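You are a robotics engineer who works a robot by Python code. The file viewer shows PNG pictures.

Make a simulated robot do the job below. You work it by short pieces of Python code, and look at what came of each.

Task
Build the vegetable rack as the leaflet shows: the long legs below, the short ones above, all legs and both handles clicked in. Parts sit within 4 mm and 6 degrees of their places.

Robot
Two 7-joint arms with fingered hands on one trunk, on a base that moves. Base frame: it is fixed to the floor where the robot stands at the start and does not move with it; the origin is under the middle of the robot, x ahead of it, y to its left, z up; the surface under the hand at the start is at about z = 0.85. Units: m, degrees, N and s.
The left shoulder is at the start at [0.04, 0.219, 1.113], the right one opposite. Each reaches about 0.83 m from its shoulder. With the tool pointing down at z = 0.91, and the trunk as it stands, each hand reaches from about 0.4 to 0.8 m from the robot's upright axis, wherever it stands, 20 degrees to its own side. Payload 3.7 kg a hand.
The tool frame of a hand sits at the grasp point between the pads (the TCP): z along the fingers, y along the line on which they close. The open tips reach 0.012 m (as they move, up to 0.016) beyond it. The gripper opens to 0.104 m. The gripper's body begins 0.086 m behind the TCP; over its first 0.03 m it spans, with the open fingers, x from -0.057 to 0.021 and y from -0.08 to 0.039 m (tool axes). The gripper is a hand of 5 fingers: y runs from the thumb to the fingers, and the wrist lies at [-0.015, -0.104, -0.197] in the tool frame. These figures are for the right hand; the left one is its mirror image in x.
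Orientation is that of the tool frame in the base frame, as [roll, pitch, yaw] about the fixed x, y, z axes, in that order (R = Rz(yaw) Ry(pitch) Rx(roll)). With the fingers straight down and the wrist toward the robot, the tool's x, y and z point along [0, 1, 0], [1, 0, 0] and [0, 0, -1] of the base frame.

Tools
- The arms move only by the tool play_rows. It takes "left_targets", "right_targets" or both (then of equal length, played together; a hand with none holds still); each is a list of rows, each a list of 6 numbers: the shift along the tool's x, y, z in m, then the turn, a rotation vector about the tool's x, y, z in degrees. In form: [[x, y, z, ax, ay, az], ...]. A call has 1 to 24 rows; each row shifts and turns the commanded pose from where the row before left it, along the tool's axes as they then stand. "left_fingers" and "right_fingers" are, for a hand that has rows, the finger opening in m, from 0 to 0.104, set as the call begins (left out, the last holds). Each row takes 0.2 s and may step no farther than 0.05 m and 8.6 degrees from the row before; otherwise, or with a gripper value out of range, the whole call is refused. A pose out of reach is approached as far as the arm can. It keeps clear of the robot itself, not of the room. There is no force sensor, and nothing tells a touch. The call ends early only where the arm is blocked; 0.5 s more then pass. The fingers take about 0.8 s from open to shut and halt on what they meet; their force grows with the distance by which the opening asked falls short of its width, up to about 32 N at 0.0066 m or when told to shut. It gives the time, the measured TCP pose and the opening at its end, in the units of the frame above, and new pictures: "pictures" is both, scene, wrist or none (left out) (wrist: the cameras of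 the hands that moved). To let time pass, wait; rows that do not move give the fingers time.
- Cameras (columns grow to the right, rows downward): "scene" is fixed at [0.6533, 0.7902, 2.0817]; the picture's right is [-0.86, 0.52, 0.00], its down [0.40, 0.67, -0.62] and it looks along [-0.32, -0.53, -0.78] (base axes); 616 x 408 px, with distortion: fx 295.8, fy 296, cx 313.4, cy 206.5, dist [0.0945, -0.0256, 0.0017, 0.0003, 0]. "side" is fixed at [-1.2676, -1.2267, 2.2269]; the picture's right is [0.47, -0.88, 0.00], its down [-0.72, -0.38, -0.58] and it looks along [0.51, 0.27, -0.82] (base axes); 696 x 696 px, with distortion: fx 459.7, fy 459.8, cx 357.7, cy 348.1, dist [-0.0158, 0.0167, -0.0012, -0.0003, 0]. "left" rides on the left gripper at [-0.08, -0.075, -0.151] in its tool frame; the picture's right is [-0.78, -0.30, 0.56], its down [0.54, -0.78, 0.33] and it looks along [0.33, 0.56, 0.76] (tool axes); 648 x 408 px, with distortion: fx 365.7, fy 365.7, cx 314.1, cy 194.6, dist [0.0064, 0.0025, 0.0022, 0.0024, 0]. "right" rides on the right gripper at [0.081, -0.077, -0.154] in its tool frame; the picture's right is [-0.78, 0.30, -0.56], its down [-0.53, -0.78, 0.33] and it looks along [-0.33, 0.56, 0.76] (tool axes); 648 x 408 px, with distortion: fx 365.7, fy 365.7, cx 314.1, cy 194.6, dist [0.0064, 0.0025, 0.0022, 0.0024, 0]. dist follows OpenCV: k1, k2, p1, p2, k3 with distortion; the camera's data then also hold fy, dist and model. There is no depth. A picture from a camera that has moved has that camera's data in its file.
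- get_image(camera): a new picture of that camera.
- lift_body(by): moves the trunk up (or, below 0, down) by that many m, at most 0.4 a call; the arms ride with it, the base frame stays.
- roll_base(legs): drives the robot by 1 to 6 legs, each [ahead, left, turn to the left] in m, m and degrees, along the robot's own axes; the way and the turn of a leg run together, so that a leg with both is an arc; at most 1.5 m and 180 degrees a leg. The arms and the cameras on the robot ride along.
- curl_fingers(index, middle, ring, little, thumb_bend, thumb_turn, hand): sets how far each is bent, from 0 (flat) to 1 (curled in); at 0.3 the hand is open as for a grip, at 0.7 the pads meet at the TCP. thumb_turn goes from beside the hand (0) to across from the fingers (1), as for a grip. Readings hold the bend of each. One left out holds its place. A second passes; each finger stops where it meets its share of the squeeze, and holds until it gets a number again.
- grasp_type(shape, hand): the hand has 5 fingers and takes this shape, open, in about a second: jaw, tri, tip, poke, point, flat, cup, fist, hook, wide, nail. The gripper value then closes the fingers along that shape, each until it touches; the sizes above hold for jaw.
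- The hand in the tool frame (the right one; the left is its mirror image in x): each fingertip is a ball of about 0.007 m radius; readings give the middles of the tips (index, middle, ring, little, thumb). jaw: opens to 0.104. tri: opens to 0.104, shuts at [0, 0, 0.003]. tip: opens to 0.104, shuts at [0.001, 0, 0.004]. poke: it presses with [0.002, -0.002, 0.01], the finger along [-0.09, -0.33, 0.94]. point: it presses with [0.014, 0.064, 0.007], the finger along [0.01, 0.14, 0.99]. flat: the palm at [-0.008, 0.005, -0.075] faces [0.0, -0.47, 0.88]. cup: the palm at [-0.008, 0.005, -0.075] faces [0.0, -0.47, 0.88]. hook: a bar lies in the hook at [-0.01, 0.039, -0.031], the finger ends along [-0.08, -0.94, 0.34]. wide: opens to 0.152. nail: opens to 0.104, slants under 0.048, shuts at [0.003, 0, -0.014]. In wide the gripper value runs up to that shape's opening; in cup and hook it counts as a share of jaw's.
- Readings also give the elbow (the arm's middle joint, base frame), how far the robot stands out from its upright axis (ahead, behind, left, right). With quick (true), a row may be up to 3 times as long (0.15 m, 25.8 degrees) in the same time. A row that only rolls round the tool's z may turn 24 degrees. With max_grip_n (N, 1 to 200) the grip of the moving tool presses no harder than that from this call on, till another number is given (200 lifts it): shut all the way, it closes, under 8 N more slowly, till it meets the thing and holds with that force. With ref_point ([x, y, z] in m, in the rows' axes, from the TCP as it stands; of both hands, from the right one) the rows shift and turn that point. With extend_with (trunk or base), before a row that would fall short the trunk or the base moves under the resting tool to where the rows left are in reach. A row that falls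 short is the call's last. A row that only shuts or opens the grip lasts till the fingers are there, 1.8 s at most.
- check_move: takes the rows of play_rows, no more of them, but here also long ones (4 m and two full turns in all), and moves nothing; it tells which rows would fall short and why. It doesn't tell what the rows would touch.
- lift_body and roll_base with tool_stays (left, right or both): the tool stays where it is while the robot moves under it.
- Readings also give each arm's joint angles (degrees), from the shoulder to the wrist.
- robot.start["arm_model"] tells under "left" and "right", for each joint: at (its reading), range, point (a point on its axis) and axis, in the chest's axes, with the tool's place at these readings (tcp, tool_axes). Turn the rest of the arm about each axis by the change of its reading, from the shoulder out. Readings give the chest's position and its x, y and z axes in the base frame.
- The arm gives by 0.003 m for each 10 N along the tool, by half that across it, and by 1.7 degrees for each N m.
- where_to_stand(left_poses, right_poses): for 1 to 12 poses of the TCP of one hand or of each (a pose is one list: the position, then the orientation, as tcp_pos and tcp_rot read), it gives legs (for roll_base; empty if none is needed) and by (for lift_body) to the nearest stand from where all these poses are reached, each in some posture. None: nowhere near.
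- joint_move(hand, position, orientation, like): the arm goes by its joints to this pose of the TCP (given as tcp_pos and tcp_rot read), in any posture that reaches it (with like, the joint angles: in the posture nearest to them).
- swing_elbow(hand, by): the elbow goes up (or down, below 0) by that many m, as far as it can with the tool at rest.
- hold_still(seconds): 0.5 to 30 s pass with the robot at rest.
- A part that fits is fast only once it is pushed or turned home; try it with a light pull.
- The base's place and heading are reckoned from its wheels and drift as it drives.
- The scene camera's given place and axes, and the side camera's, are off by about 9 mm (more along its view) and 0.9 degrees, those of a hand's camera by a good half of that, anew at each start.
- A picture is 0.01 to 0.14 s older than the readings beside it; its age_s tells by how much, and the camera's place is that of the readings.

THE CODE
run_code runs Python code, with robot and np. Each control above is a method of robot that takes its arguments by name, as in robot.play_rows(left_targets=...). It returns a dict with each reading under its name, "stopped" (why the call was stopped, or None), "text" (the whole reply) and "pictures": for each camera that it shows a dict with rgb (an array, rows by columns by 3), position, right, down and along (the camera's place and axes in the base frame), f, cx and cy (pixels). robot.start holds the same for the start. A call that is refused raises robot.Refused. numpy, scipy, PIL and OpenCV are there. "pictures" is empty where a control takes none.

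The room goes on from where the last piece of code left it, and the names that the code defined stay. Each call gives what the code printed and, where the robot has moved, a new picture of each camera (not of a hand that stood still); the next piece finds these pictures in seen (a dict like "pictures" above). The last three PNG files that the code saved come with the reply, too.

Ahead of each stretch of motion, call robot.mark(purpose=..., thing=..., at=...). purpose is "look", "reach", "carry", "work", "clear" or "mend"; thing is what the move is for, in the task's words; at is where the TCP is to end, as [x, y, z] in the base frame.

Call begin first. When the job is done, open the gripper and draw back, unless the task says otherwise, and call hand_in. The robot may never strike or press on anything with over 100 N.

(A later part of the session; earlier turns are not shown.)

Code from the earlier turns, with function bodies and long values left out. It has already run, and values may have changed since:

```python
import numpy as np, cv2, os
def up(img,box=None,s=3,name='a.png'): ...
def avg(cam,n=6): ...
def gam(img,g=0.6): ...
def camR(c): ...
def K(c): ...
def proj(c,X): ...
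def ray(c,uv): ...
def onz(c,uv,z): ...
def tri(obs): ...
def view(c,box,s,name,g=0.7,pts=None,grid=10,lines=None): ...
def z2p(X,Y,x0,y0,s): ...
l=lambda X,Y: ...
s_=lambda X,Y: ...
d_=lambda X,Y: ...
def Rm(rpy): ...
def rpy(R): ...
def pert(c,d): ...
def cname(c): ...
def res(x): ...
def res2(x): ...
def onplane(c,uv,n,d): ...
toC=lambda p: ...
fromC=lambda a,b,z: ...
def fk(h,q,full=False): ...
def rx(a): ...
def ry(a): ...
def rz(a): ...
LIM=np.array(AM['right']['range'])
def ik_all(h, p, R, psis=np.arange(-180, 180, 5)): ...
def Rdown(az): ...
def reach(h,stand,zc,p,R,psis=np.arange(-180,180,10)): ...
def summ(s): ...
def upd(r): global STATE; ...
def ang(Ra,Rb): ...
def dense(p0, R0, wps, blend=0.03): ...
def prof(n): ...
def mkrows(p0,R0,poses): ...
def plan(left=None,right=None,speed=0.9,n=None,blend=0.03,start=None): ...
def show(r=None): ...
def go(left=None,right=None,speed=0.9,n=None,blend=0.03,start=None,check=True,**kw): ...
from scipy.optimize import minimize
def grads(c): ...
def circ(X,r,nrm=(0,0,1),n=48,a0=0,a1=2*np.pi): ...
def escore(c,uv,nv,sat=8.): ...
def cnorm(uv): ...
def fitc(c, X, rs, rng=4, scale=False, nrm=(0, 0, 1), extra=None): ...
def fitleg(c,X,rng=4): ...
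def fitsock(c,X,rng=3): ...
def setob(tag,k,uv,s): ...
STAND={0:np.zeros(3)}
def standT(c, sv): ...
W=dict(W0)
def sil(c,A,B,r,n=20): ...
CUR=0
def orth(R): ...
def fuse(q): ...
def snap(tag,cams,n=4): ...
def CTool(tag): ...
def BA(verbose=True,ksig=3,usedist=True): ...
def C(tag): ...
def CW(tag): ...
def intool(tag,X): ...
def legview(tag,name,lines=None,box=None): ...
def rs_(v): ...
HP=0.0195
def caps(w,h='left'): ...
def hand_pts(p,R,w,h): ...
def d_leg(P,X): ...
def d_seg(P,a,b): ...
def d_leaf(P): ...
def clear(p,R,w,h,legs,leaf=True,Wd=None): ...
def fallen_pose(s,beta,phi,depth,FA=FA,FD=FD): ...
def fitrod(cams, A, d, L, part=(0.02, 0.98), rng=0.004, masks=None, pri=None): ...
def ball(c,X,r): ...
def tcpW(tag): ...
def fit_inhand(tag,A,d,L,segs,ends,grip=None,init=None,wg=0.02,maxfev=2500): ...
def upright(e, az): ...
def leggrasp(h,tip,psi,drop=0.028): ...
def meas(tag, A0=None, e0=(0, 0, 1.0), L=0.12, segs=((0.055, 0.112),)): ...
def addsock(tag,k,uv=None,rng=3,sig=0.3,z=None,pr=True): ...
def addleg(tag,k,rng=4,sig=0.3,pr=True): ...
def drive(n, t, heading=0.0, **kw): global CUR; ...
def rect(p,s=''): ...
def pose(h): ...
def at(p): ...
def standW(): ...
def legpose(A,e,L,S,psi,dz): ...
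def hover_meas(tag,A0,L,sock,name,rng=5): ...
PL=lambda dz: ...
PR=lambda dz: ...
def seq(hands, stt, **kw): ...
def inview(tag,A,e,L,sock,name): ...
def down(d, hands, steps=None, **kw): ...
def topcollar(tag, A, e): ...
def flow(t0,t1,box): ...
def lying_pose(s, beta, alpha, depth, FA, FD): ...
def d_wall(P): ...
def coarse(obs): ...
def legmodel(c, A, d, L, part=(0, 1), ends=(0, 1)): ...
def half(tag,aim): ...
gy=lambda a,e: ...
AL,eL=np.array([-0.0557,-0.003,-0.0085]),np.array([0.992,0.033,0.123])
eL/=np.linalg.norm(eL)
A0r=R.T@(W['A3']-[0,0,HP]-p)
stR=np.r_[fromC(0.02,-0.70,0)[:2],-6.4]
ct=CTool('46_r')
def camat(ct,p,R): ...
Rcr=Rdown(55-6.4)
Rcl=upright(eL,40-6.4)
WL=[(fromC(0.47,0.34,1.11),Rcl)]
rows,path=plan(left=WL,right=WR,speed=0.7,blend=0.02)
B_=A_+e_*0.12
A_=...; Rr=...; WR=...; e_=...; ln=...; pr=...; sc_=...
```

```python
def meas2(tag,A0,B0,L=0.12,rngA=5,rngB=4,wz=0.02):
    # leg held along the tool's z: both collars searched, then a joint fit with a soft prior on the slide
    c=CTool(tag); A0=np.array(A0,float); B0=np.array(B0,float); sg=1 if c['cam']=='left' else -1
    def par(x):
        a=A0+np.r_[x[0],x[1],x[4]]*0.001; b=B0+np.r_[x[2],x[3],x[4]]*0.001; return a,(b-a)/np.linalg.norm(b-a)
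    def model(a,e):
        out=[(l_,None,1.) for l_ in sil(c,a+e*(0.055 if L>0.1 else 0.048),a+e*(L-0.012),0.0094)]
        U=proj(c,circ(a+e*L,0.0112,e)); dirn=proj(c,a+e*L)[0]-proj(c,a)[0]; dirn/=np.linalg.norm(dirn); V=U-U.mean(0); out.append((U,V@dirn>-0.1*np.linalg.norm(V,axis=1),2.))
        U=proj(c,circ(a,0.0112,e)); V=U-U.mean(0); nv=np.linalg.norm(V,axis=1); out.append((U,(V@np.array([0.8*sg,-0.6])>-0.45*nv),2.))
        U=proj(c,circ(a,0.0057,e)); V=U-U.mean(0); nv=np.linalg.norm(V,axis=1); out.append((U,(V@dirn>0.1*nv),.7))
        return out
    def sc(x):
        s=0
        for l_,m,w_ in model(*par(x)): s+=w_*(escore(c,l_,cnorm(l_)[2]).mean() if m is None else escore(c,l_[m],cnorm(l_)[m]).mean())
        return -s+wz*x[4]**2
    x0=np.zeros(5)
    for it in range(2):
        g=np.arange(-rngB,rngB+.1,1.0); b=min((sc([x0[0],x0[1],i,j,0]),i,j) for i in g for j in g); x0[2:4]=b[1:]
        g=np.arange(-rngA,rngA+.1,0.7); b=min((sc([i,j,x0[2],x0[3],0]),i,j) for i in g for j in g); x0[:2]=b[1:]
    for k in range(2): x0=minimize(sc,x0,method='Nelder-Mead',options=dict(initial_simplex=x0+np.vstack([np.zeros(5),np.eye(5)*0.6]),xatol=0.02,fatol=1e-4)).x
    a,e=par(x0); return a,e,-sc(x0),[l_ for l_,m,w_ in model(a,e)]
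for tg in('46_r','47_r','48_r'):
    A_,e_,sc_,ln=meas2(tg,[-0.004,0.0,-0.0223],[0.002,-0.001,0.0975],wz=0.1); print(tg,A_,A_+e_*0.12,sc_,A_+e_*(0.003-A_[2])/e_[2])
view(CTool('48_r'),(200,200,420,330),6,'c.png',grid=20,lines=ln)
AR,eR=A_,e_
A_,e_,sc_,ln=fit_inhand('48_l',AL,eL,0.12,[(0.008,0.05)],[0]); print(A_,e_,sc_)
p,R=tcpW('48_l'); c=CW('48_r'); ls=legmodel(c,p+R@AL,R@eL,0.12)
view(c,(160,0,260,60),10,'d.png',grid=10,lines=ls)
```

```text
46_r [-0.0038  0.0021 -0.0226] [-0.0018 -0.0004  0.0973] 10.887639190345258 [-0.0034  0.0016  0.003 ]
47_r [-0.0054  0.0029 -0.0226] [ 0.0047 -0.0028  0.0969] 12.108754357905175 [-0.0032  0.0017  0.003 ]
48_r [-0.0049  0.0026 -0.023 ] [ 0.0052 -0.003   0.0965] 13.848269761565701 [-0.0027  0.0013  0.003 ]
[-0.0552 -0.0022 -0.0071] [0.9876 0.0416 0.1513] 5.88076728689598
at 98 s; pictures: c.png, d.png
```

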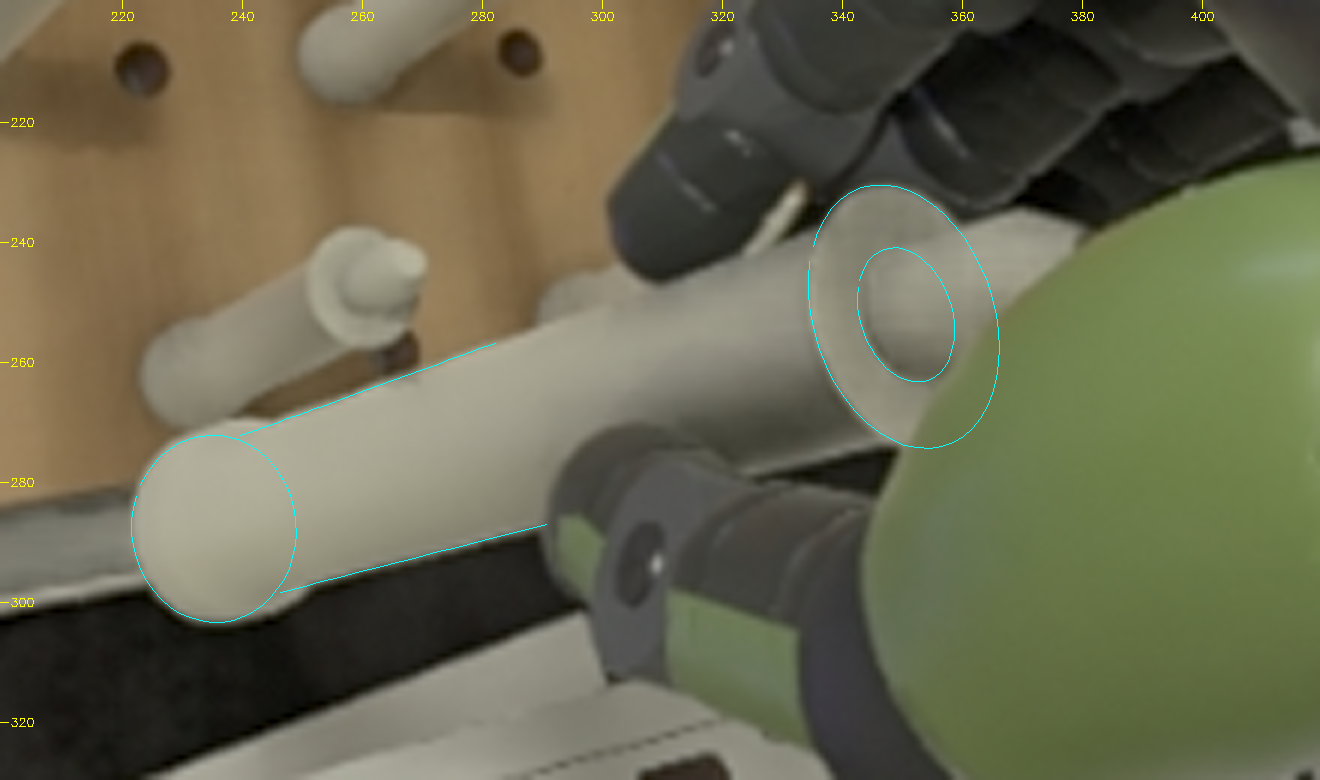

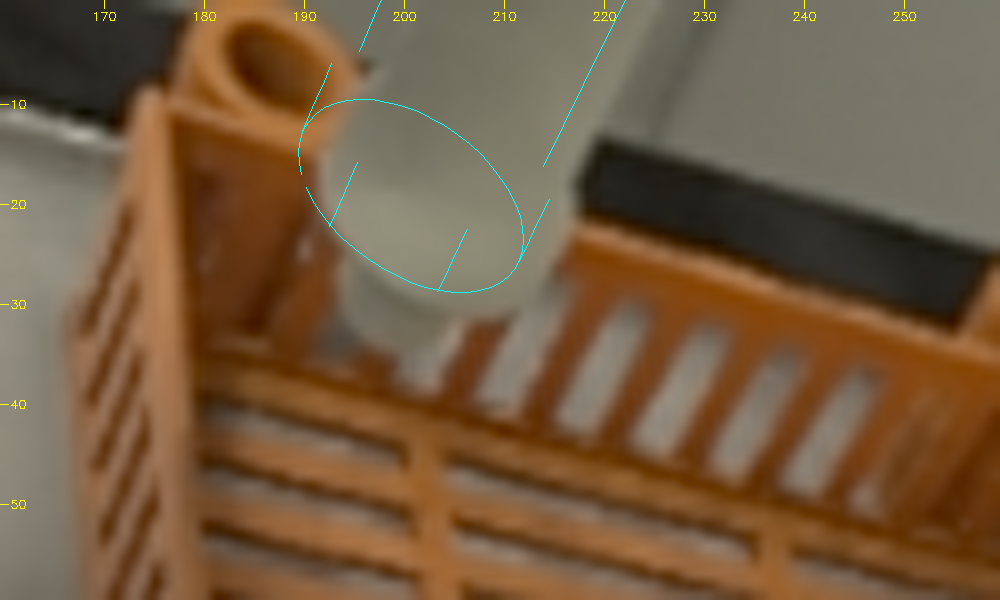

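```python
AR=np.array([-0.005,0.0026,-0.0228]); eR=np.array([0.010,-0.0056,0.1195]); eR/=np.linalg.norm(eR)
robot.mark(purpose='carry',thing='last two long legs to the brown basket',at=at(fromC(0.505,-0.70,1.16)))
r=drive(0.02,-0.715); show()
snap('49',['left','right','scene','side'],3)
for tg,nm in(('49_r','a.png'),('49_l','b.png')):
    c=CW(tg); ls=[proj(c,circ(W[k],0.0125,np.array([0,0,1.]))) for k in('br_nl','br_nr','br_fl','br_fr')]+[proj(c,circ(W[k]-[0,0,HP],0.0112,np.array([0,0,1.]))) for k in('Lfl','Lfr')]
    view(c,(0,0,648,408),2,nm,grid=50,lines=ls,g=0.6)
    print(tg,{k:proj(c,W[k])[0].round() for k in('br_nl','br_nr','Lfl','Lfr')})
```

```text
drove [ 0.052 -0.782] 1.4 now [ 0.025 -0.683  0.   ] -7.1 None
t=102.8 stopped: None base [-0.0517, -0.6815, -7.1] chest [-0.0528, -0.6775, 1.2267]
  left [0.4616, -0.4605, 1.1093] [-162.0, 82.4, 141.7] w 0.0146 q [-16.6, 67.4, 6.0, 130.5, 4.0, -26.1, 149.8] el [0.0314, -0.1694, 1.1074]
  right [0.4248, -0.7232, 1.1602] [-179.8, -0.4, 138.7] w 0.0133 q [96.2, 25.7, -73.4, 95.8, -92.0, 72.7, -163.6] el [0.2291, -1.0572, 1.263]
49_r {'br_nl': array([163., 121.]), 'br_nr': array([183., 341.]), 'Lfl': array([307.,  76.]), 'Lfr': array([359., 304.])}
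49_l {'br_nl': array([165., 406.]), 'br_nr': array([372., 583.]), 'Lfl': array([322., 236.]), 'Lfr': array([485., 409.])}
at 103 s; pictures: scene, right, left, side, a.png, b.png
```

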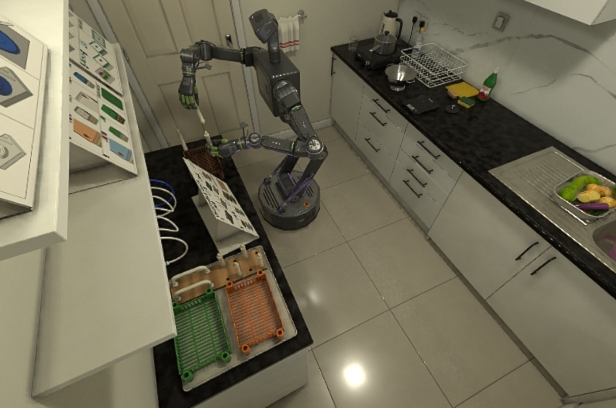

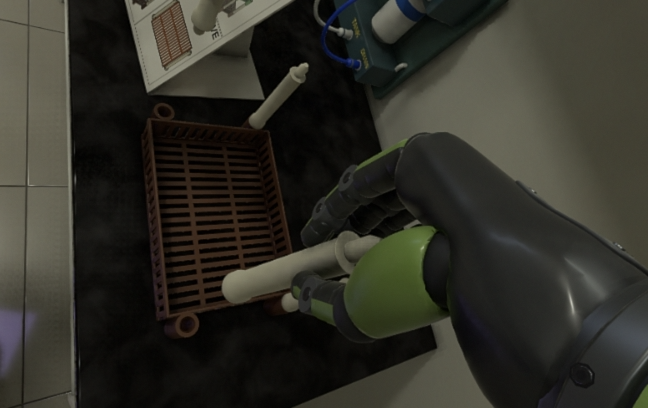

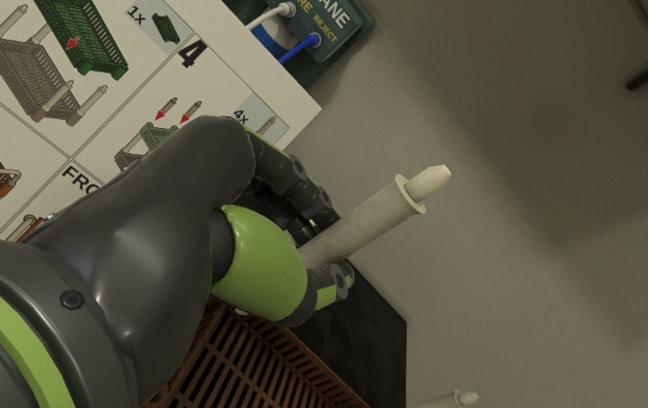

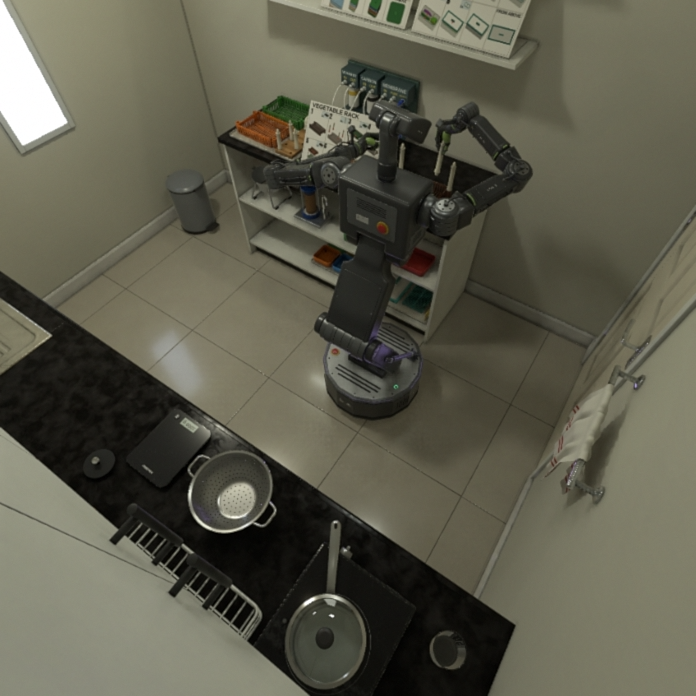

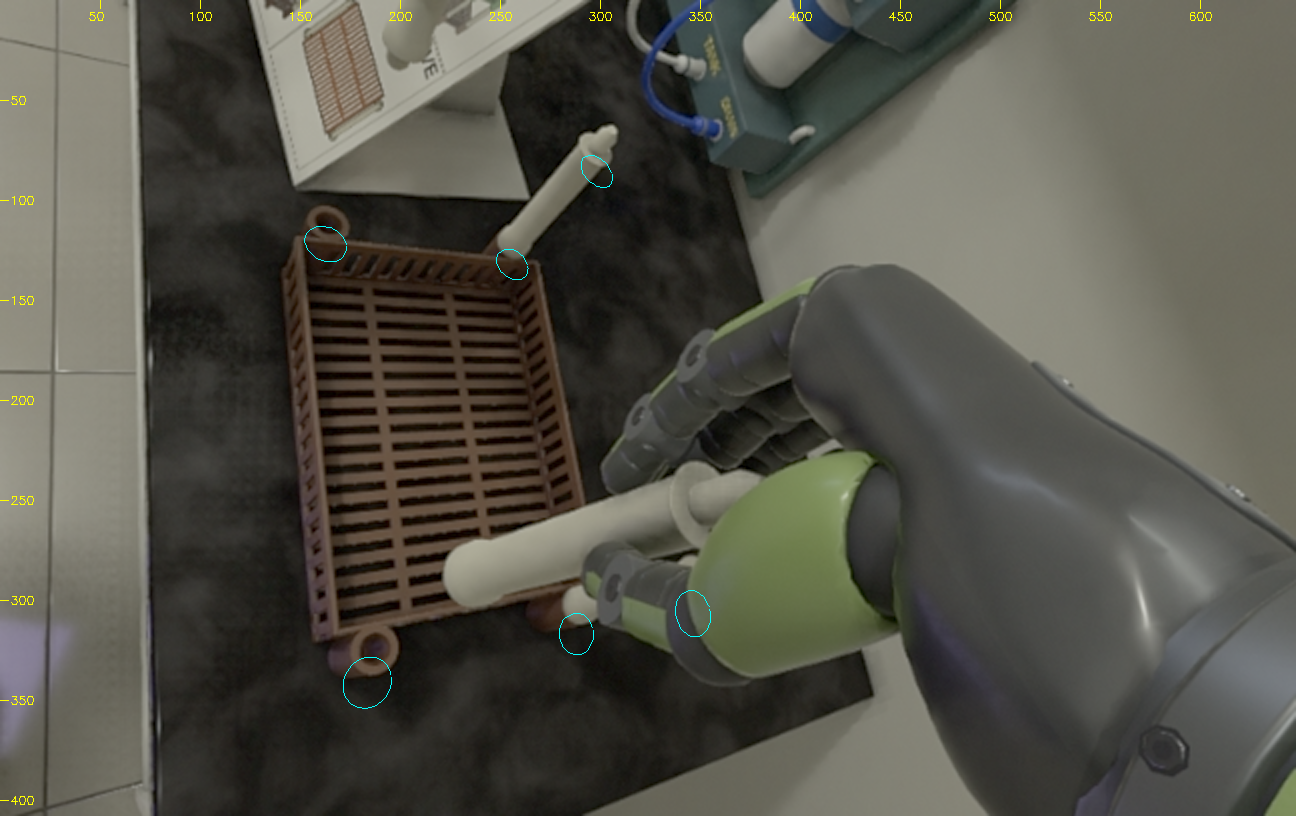

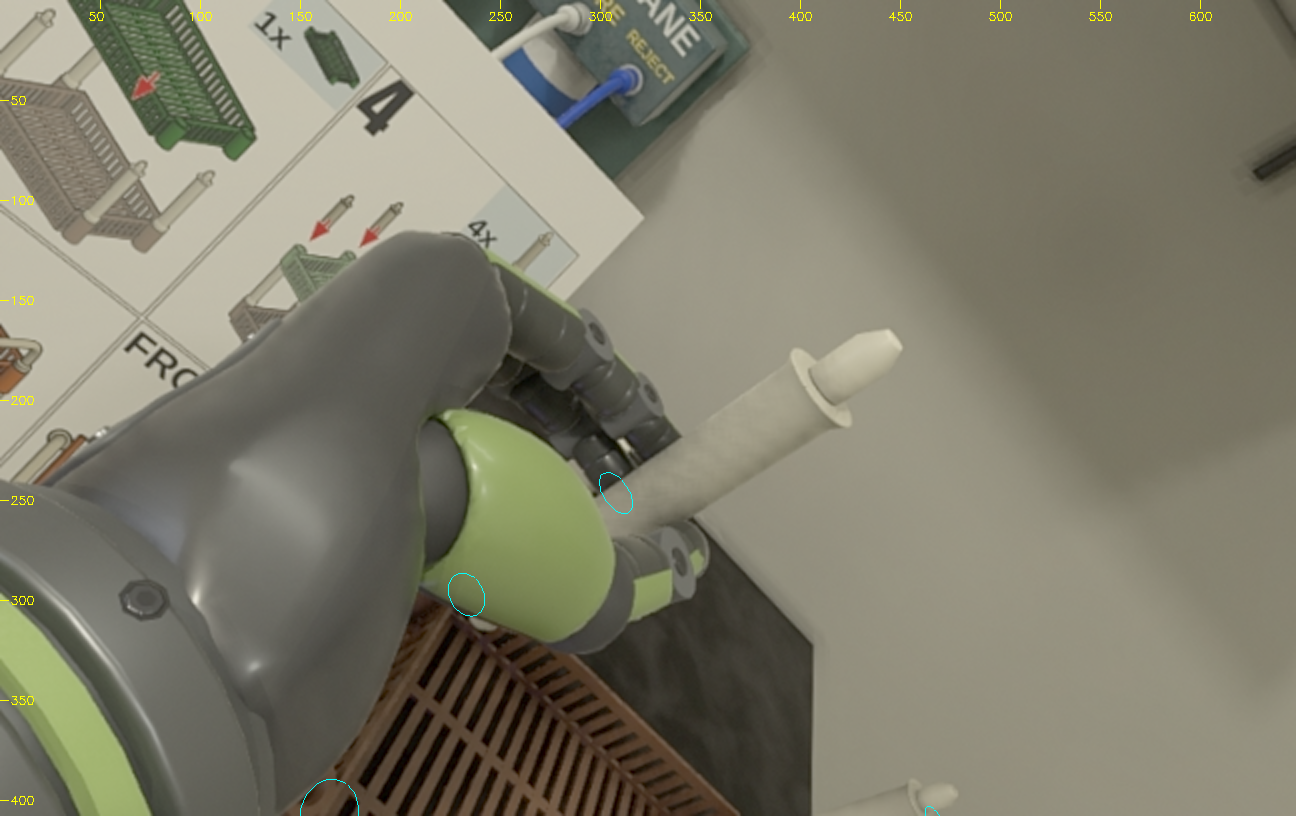

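```python
coarse([('49_r','br_nl',(163.5,110)),('49_r','br_nr',(187,325)),('49_r','Lfl',(305.5,65)),('49_l','Lfr',(476.5,396.5))])
ls=addsock('49_r','br_nl')+addsock('49_r','br_nr')+addleg('49_r','Lfl',rng=3); l2=addleg('49_l','Lfr',rng=3)
_=BA(ksig=5)
print({k:toC(W[k]).round(4) for k in('br_nl','br_nr','br_fl','br_fr','Lfl','Lfr')},STAND[CUR],toC(np.r_[standW()[:2],0]))
def fit_multi(tags,hand,A,d,L,spec,x0=None):
    # one held leg, several pictures: tags = [(picture, picture of the holding hand at that time)]
    cs=[]
    for tg,th in tags:
        if tg==th: cs.append(CTool(tg))
        else:
            p,R=tcpW(th); q=dict(CW(tg)); q['position']=R.T@(q['position']-p)
            for k in('right','down','along'): q[k]=R.T@q[k]
            cs.append(q)
    A=np.array(A,float); d=np.array(d,float); u=np.cross(d,[0.1,1,0.2]); u/=np.linalg.norm(u); v=np.cross(d,u)
    def par(x):
        a=A+(u*x[0]+v*x[1]+d*x[4])*0.001; b=A+d*L+(u*x[2]+v*x[3]+d*x[4])*0.001; return a,(b-a)/np.linalg.norm(b-a)
    def model(c,sp,a,e):
        out=[]
        for s0,s1,rad in sp.get('segs',[]): out+=[(l_,None,1.) for l_ in sil(c,a+e*s0,a+e*s1,rad)]
        if sp.get('top'): out+=[(proj(c,circ(a,0.0112,e)),np.ones(48,bool),1.5),(proj(c,circ(a-e*HP,0.003,e)),np.ones(48,bool),.5)]
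        for s,rad,dirn,th,w_ in sp.get('arcs',[]):
            U=proj(c,circ(a+e*s,rad,e)); V=U-U.mean(0); out.append((U,V@np.array(dirn)/np.linalg.norm(dirn)>th*np.linalg.norm(V,axis=1),w_))
        return out
    def sc(x):
        a,e=par(x); s=0
        for c,sp in zip(cs,spec):
            for l_,m,w_ in model(c,sp,a,e): s+=w_*(escore(c,l_,cnorm(l_)[2]).mean() if m is None else escore(c,l_[m],cnorm(l_)[m]).mean())
        return -s
    g=np.arange(-5,5.1,1.); b=min((sc([0,0,i,j,0]),i,j) for i in g for j in g); x0=np.array([0,0,b[1],b[2],0.])
    for k in range(2): x0=minimize(sc,x0,method='Nelder-Mead',options=dict(initial_simplex=x0+np.vstack([np.zeros(5),np.eye(5)*0.7]),xatol=0.02,fatol=1e-4)).x
    a,e=par(x0); return a,e,-sc(x0),[[l_ if m is None else l_ for l_,m,w_ in model(c,sp,a,e)] for c,sp in zip(cs,spec)],cs
spL=dict(segs=[(0.008,0.05,0.0094),(-0.003,-0.010,0.0056)],top=1)
spR=dict(segs=[(0.09,0.108,0.0094)],arcs=[(0.12,0.0112,(-0.4,0.9),-0.1,2.)])
A_,e_,sc_,ln,cs=fit_multi([('49_l','49_l'),('48_l','48_l'),('49_r','49_l'),('48_r','48_l')],'left',AL,eL,0.12,[spL,spL,spR,spR])
print(A_,e_,A_+e_*0.12,sc_,'before',AL+eL*0.12)
view(cs[0],(200,140,470,340),4,'a.png',grid=20,lines=ln[0]+legmodel(cs[0],A_,e_,0.12,ends=(1,))[2:])
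view(cs[2],(160,0,260,60),10,'b.png',grid=10,lines=ln[2])
view(CW('49_r'),(120,40,380,360),3,'c.png',grid=20,lines=ls,g=0.55)
```

```text
stand [-0.0008 -0.0111 -0.0039] -0.22 rms 0.7
49_r br_nl [ 0.2 -0.2] 2.03
49_r br_nr [ 1.  -0.9] 1.97
49_r Lfl [ 0.  -0.5] 2.16
49_l Lfr [ 0.9 -1. ] 0.77
left [ -4.8   4.5 -16.1] [-0.16 -0.51 -0.21] +- [0.5 0.4 0.6] [0.06 0.07 0.09]
right [ -1.8  -0.6 -12.6] [0.13 0.27 0.28] +- [0.6 0.5 0.7] [0.09 0.09 0.11]
0_r 3 rms 0.55 worst br_nl [-1.  -0.9] pose noise [0. 0. 0.] [-0.01 -0.01  0.01]
49_r 3 rms 0.03 worst br_nl [ 0.  -0.1] pose noise [-0.  -0.   0.1] [ 0.01 -0.   -0.  ]
49_l 1 rms 0.00 worst Lfr [0. 0.] pose noise [ 0. -0.  0.] [-0.  0.  0.]
{'br_nl': array([ 0.507 , -0.4391,  0.8987]), 'br_nr': array([ 0.5053, -0.7011,  0.8988]), 'br_fl': array([ 0.6371, -0.44  ,  0.8987]), 'br_fr': array([ 0.6352, -0.702 ,  0.8988]), 'Lfl': array([ 0.6383, -0.4383,  1.0366]), 'Lfr': array([ 0.6323, -0.7   ,  1.0407])} [-0.0018 -0.0103 -0.0067] [ 0.024  -0.6934  0.    ]
[-0.055  -0.0017 -0.0065] [0.9899 0.029  0.1389] [0.0638 0.0018 0.0102] 24.27694599302524 before [0.0633 0.001  0.0063]
at 103 s; pictures: a.png, b.png, c.png
```

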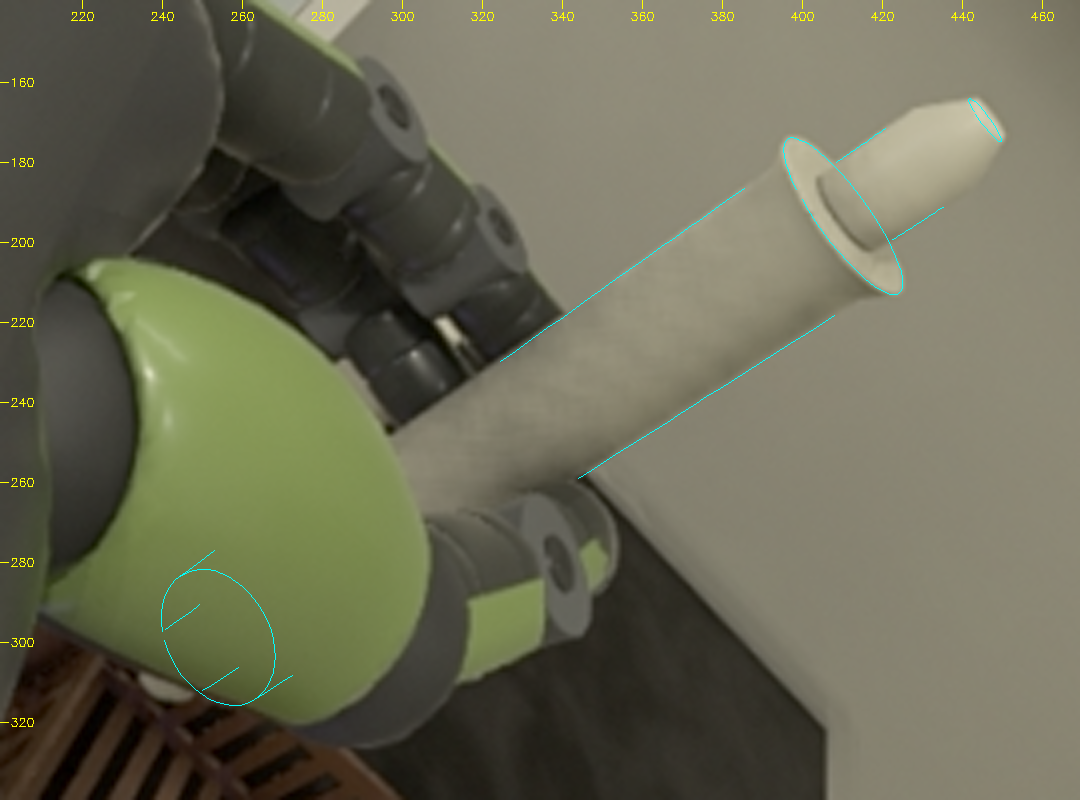

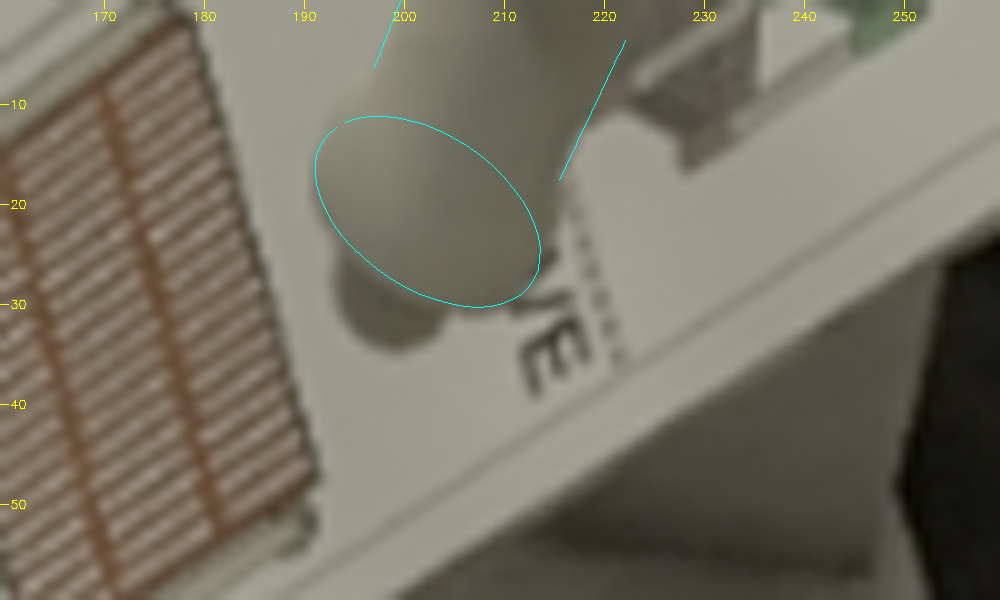

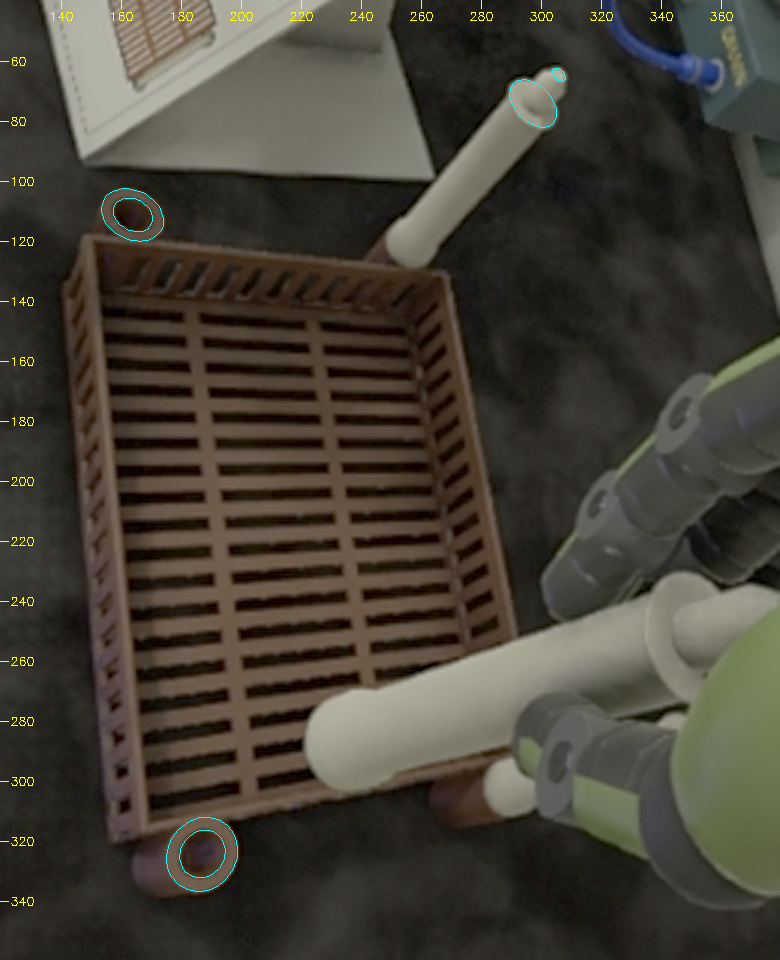

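```python
AL,eL=A_.copy(),e_.copy()
aimL=legpose(AL,eL,0.12,W['br_nl'],45,0.035); aimR=legpose(AR,eR,0.12,W['br_nr'],55,0.07)
print(toC(pose('left')[0]),toC(aimL[0]),clear(*aimL,0.018,'left',['Lfl']),toC(pose('right')[0]),toC(aimR[0]),clear(*aimR,0.03,'right',['Lfr']))
c=camat(CTool('49_r'),*aimR); print([proj(c,W['br_nl']+[0,0,h])[0].round() for h in(0,0.035,0.07)])
robot.mark(purpose='carry',thing='last two long legs',at=at(aimL[0]))
r=go(left=[aimL],right=[aimR],speed=0.7); show()
snap('50',['left','right','scene','side'],3)
c=CW('50_r'); p,R=tcpW('50_l')
ls=[proj(c,circ(W[k],0.0125,np.array([0,0,1.]))) for k in('br_nl','br_nr')]+legmodel(c,p+R@AL,R@eL,0.12)
view(c,(0,0,648,408),2,'a.png',grid=50,lines=ls,g=0.6)
view(CW('50_l'),(0,0,648,408),2,'b.png',grid=50,g=0.6,lines=[proj(CW('50_l'),circ(W['br_nl'],0.0125,np.array([0,0,1.])))])
```

```text
[ 0.5113 -0.4199  1.1093] [ 0.5062 -0.4382  0.9983] {'Lfl': '99i', 'leaf': '43l'} [ 0.5022 -0.685   1.1602] [ 0.5019 -0.7006  1.0656] {'Lfr': '83l', 'leaf': '302i'}
[array([169.,  47.]), array([181.,  26.]), array([195.,   1.])]
left rows 5 err mm [-0.8 -2.6  0.3] deg 0.16
right rows 5 err mm [-2.3 -0.3  0.1] deg 0.45
t=104.2 stopped: None base [-0.0518, -0.6816, -7.1] chest [-0.0538, -0.6799, 1.2276]
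  left [0.4539, -0.4808, 0.9986] [-167.7, 81.8, 141.3] w 0.0146 q [-16.6, 41.8, -3.4, 123.4, -11.8, -22.6, 137.2] el [-0.0111, -0.2527, 0.9969]
  right [0.4205, -0.739, 1.0657] [176.9, 4.6, 138.7] w 0.0133 q [86.4, 31.7, -79.6, 107.2, -108.3, 62.5, -159.3] el [0.2155, -1.0842, 1.2125]
at 104 s; pictures: scene, right, left, side, a.png, b.png
```

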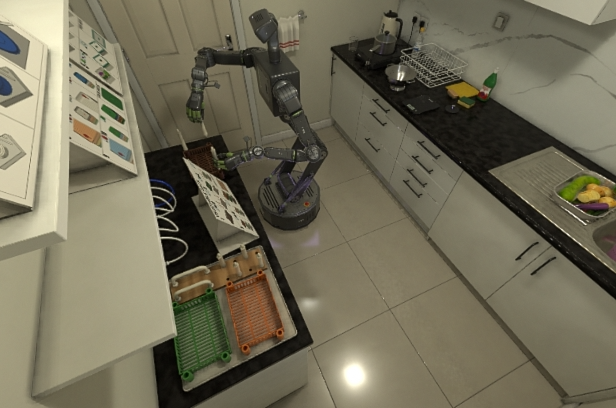

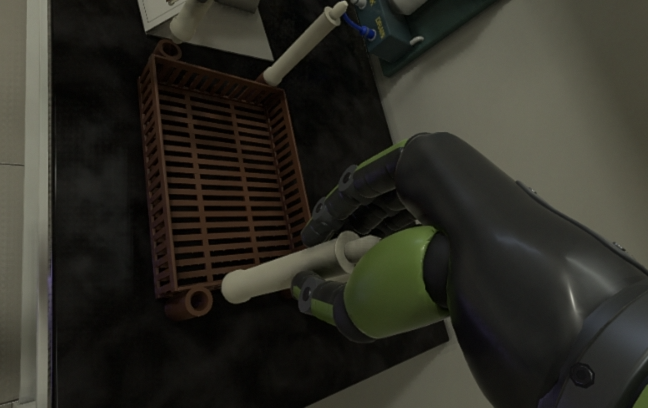

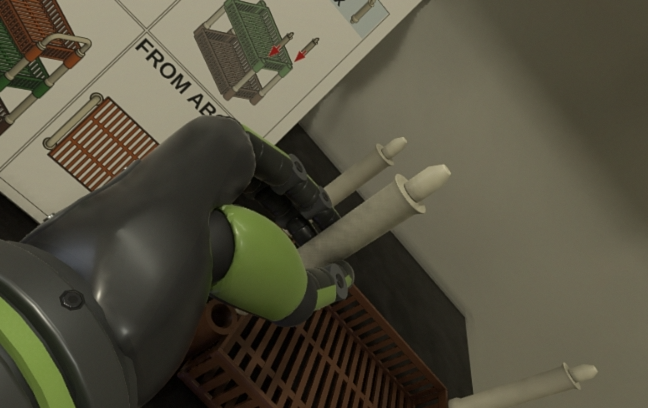

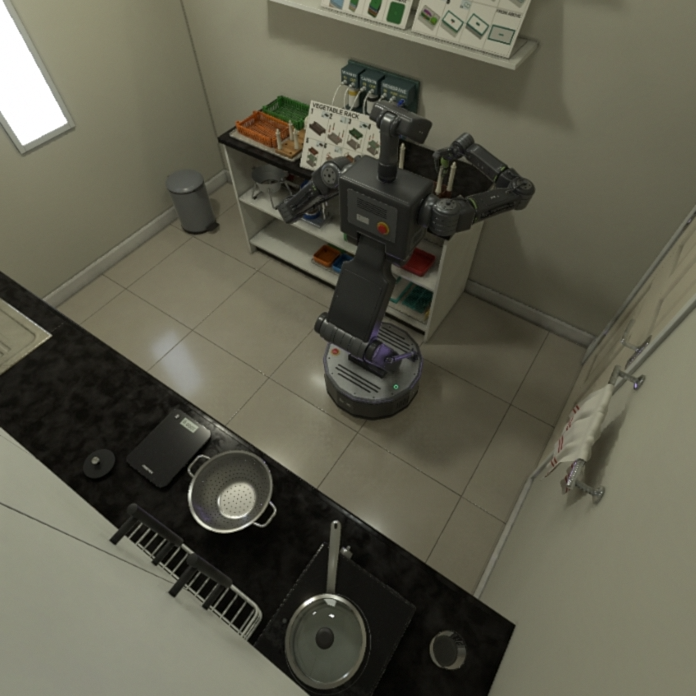

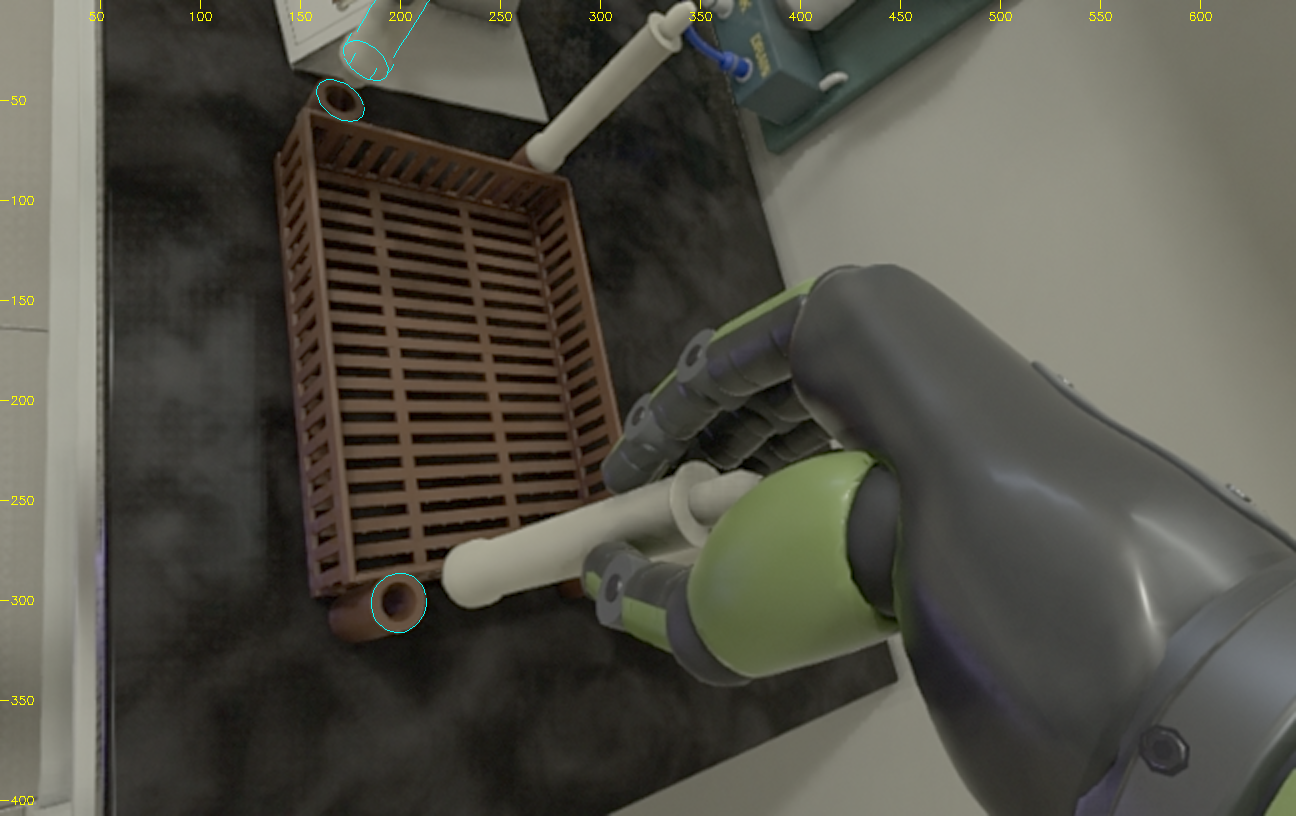

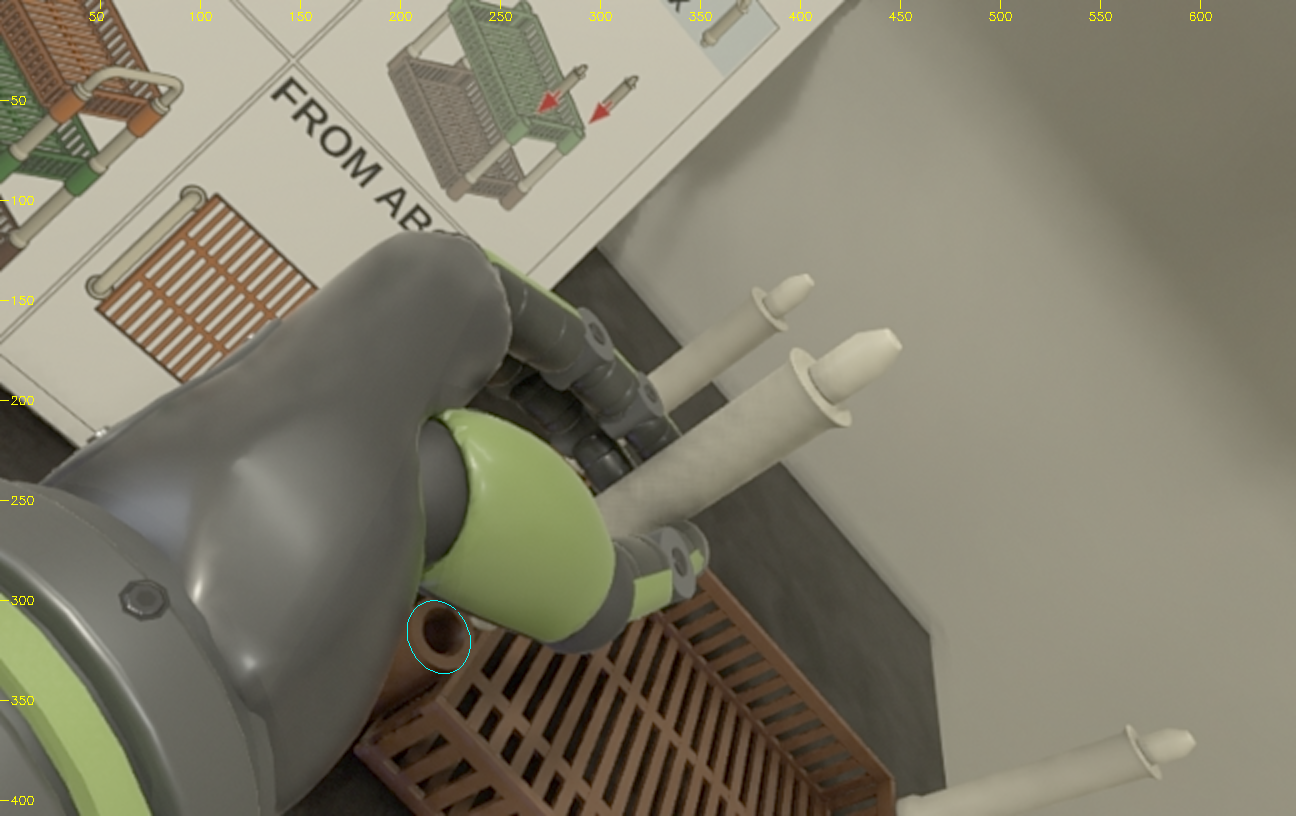

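```python
lr=addsock('50_r','br_nl')+addsock('50_r','br_nr')+addleg('50_r','Lfl',rng=3)
ll=addsock('50_l','br_nl',rng=4)+addleg('50_l','Lfl',rng=5)+addleg('50_l','Lfr',rng=7)
_=BA(ksig=5)
print({k:toC(W[k]).round(4) for k in('br_nl','br_nr','br_fl','br_fr','Lfl','Lfr')},STAND[CUR])
A_,e_,sc_,ln,cs=fit_multi([('50_l','50_l'),('49_l','49_l'),('50_r','50_l'),('49_r','49_l'),('48_r','48_l')],'left',AL,eL,0.12,[spL,spL,spR,spR,spR])
print(A_,e_,A_+e_*0.12,sc_,'before',AL+eL*0.12); AL,eL=A_,e_
view(cs[0],(190,120,470,350),4,'a.png',grid=20,lines=ln[0]+ll+[proj(cs[0],circ(AL+eL*0.134,0.0055,eL))])
view(cs[2],(140,0,240,70),10,'b.png',grid=10,lines=ln[2]+lr+[proj(cs[2],circ(AL+eL*0.134,0.0055,eL))],g=0.55)
A_,e_,sc_,ln=meas2('50_r',AR,AR+eR*0.12,wz=0.1,rngA=2,rngB=2); print(A_,A_+e_*0.12,sc_); AR,eR=A_,e_
view(CTool('50_r'),(170,200,400,340),5,'c.png',grid=20,lines=ln+lr,g=0.55)
for tg,A,e,k in(('50_l',AL,eL,'br_nl'),('50_r',AR,eR,'br_nr')):
    p,R=tcpW(tg); print(tg,'collar - socket',(toC(p+R@(A+e*0.12))-toC(W[k]))*1000,'axis',toC(R@e))
```

```text
50_r br_nl [-0.4 -1.1] 1.79
50_r br_nr [-0.4 -0.2] 1.94
50_r Lfl [ 0.5 -1. ] 2.1
50_l br_nl [ 1.8 -2.3] 1.58
50_l Lfl [ 4.9 -2. ] 1.28
50_l Lfr [ 0.6 -2.3] 1.3
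left [ -5.1   4.4 -16.6] [-0.17 -0.52 -0.23] +- [0.4 0.4 0.5] [0.06 0.07 0.09]
right [ -1.6  -0.8 -13.2] [0.16 0.29 0.25] +- [0.6 0.5 0.6] [0.08 0.09 0.1 ]
0_r 3 rms 0.46 worst br_nl [-0.8 -0.8] pose noise [0. 0. 0.] [-0.   -0.    0.01]
49_r 3 rms 0.10 worst br_nl [-0.1 -0.2] pose noise [-0.1  0.1  0.4] [ 0.05 -0.    0.01]
49_l 1 rms 0.04 worst Lfr [-0. -0.] pose noise [ 0.1  0.1 -0. ] [ 0.02 -0.    0.03]
50_r 3 rms 0.12 worst br_nl [-0.   0.2] pose noise [0.2 0.  0. ] [-0.02 -0.05  0.  ]
50_l 3 rms 0.08 worst Lfl [-0.1  0.2] pose noise [-0.2 -0.2 -0.5] [ 0.02  0.07 -0.06]
{'br_nl': array([ 0.5069, -0.439 ,  0.9002]), 'br_nr': array([ 0.5052, -0.701 ,  0.9002]), 'br_fl': array([ 0.6369, -0.4399,  0.9001]), 'br_fr': array([ 0.6352, -0.7018,  0.9002]), 'Lfl': array([ 0.6368, -0.4399,  1.0398]), 'Lfr': array([ 0.6307, -0.6977,  1.0416])} [-0.0016 -0.0101 -0.0076]
[-0.0549 -0.0018 -0.0074] [0.9893 0.0306 0.1428] [0.0638 0.0019 0.0097] 32.16266922200299 before [0.0638 0.0018 0.0102]
[-0.005   0.0029 -0.0236] [ 0.0059 -0.0032  0.0957] 15.43555525979555
50_l collar - socket [-0.6213 -2.8626 33.3533] axis [ 0.0024 -0.0034 -1.    ]
50_r collar - socket [-2.6213  0.7979 69.1135] axis [-0.0057  0.0087 -0.9999]
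at 104 s; pictures: a.png, b.png, c.png
```

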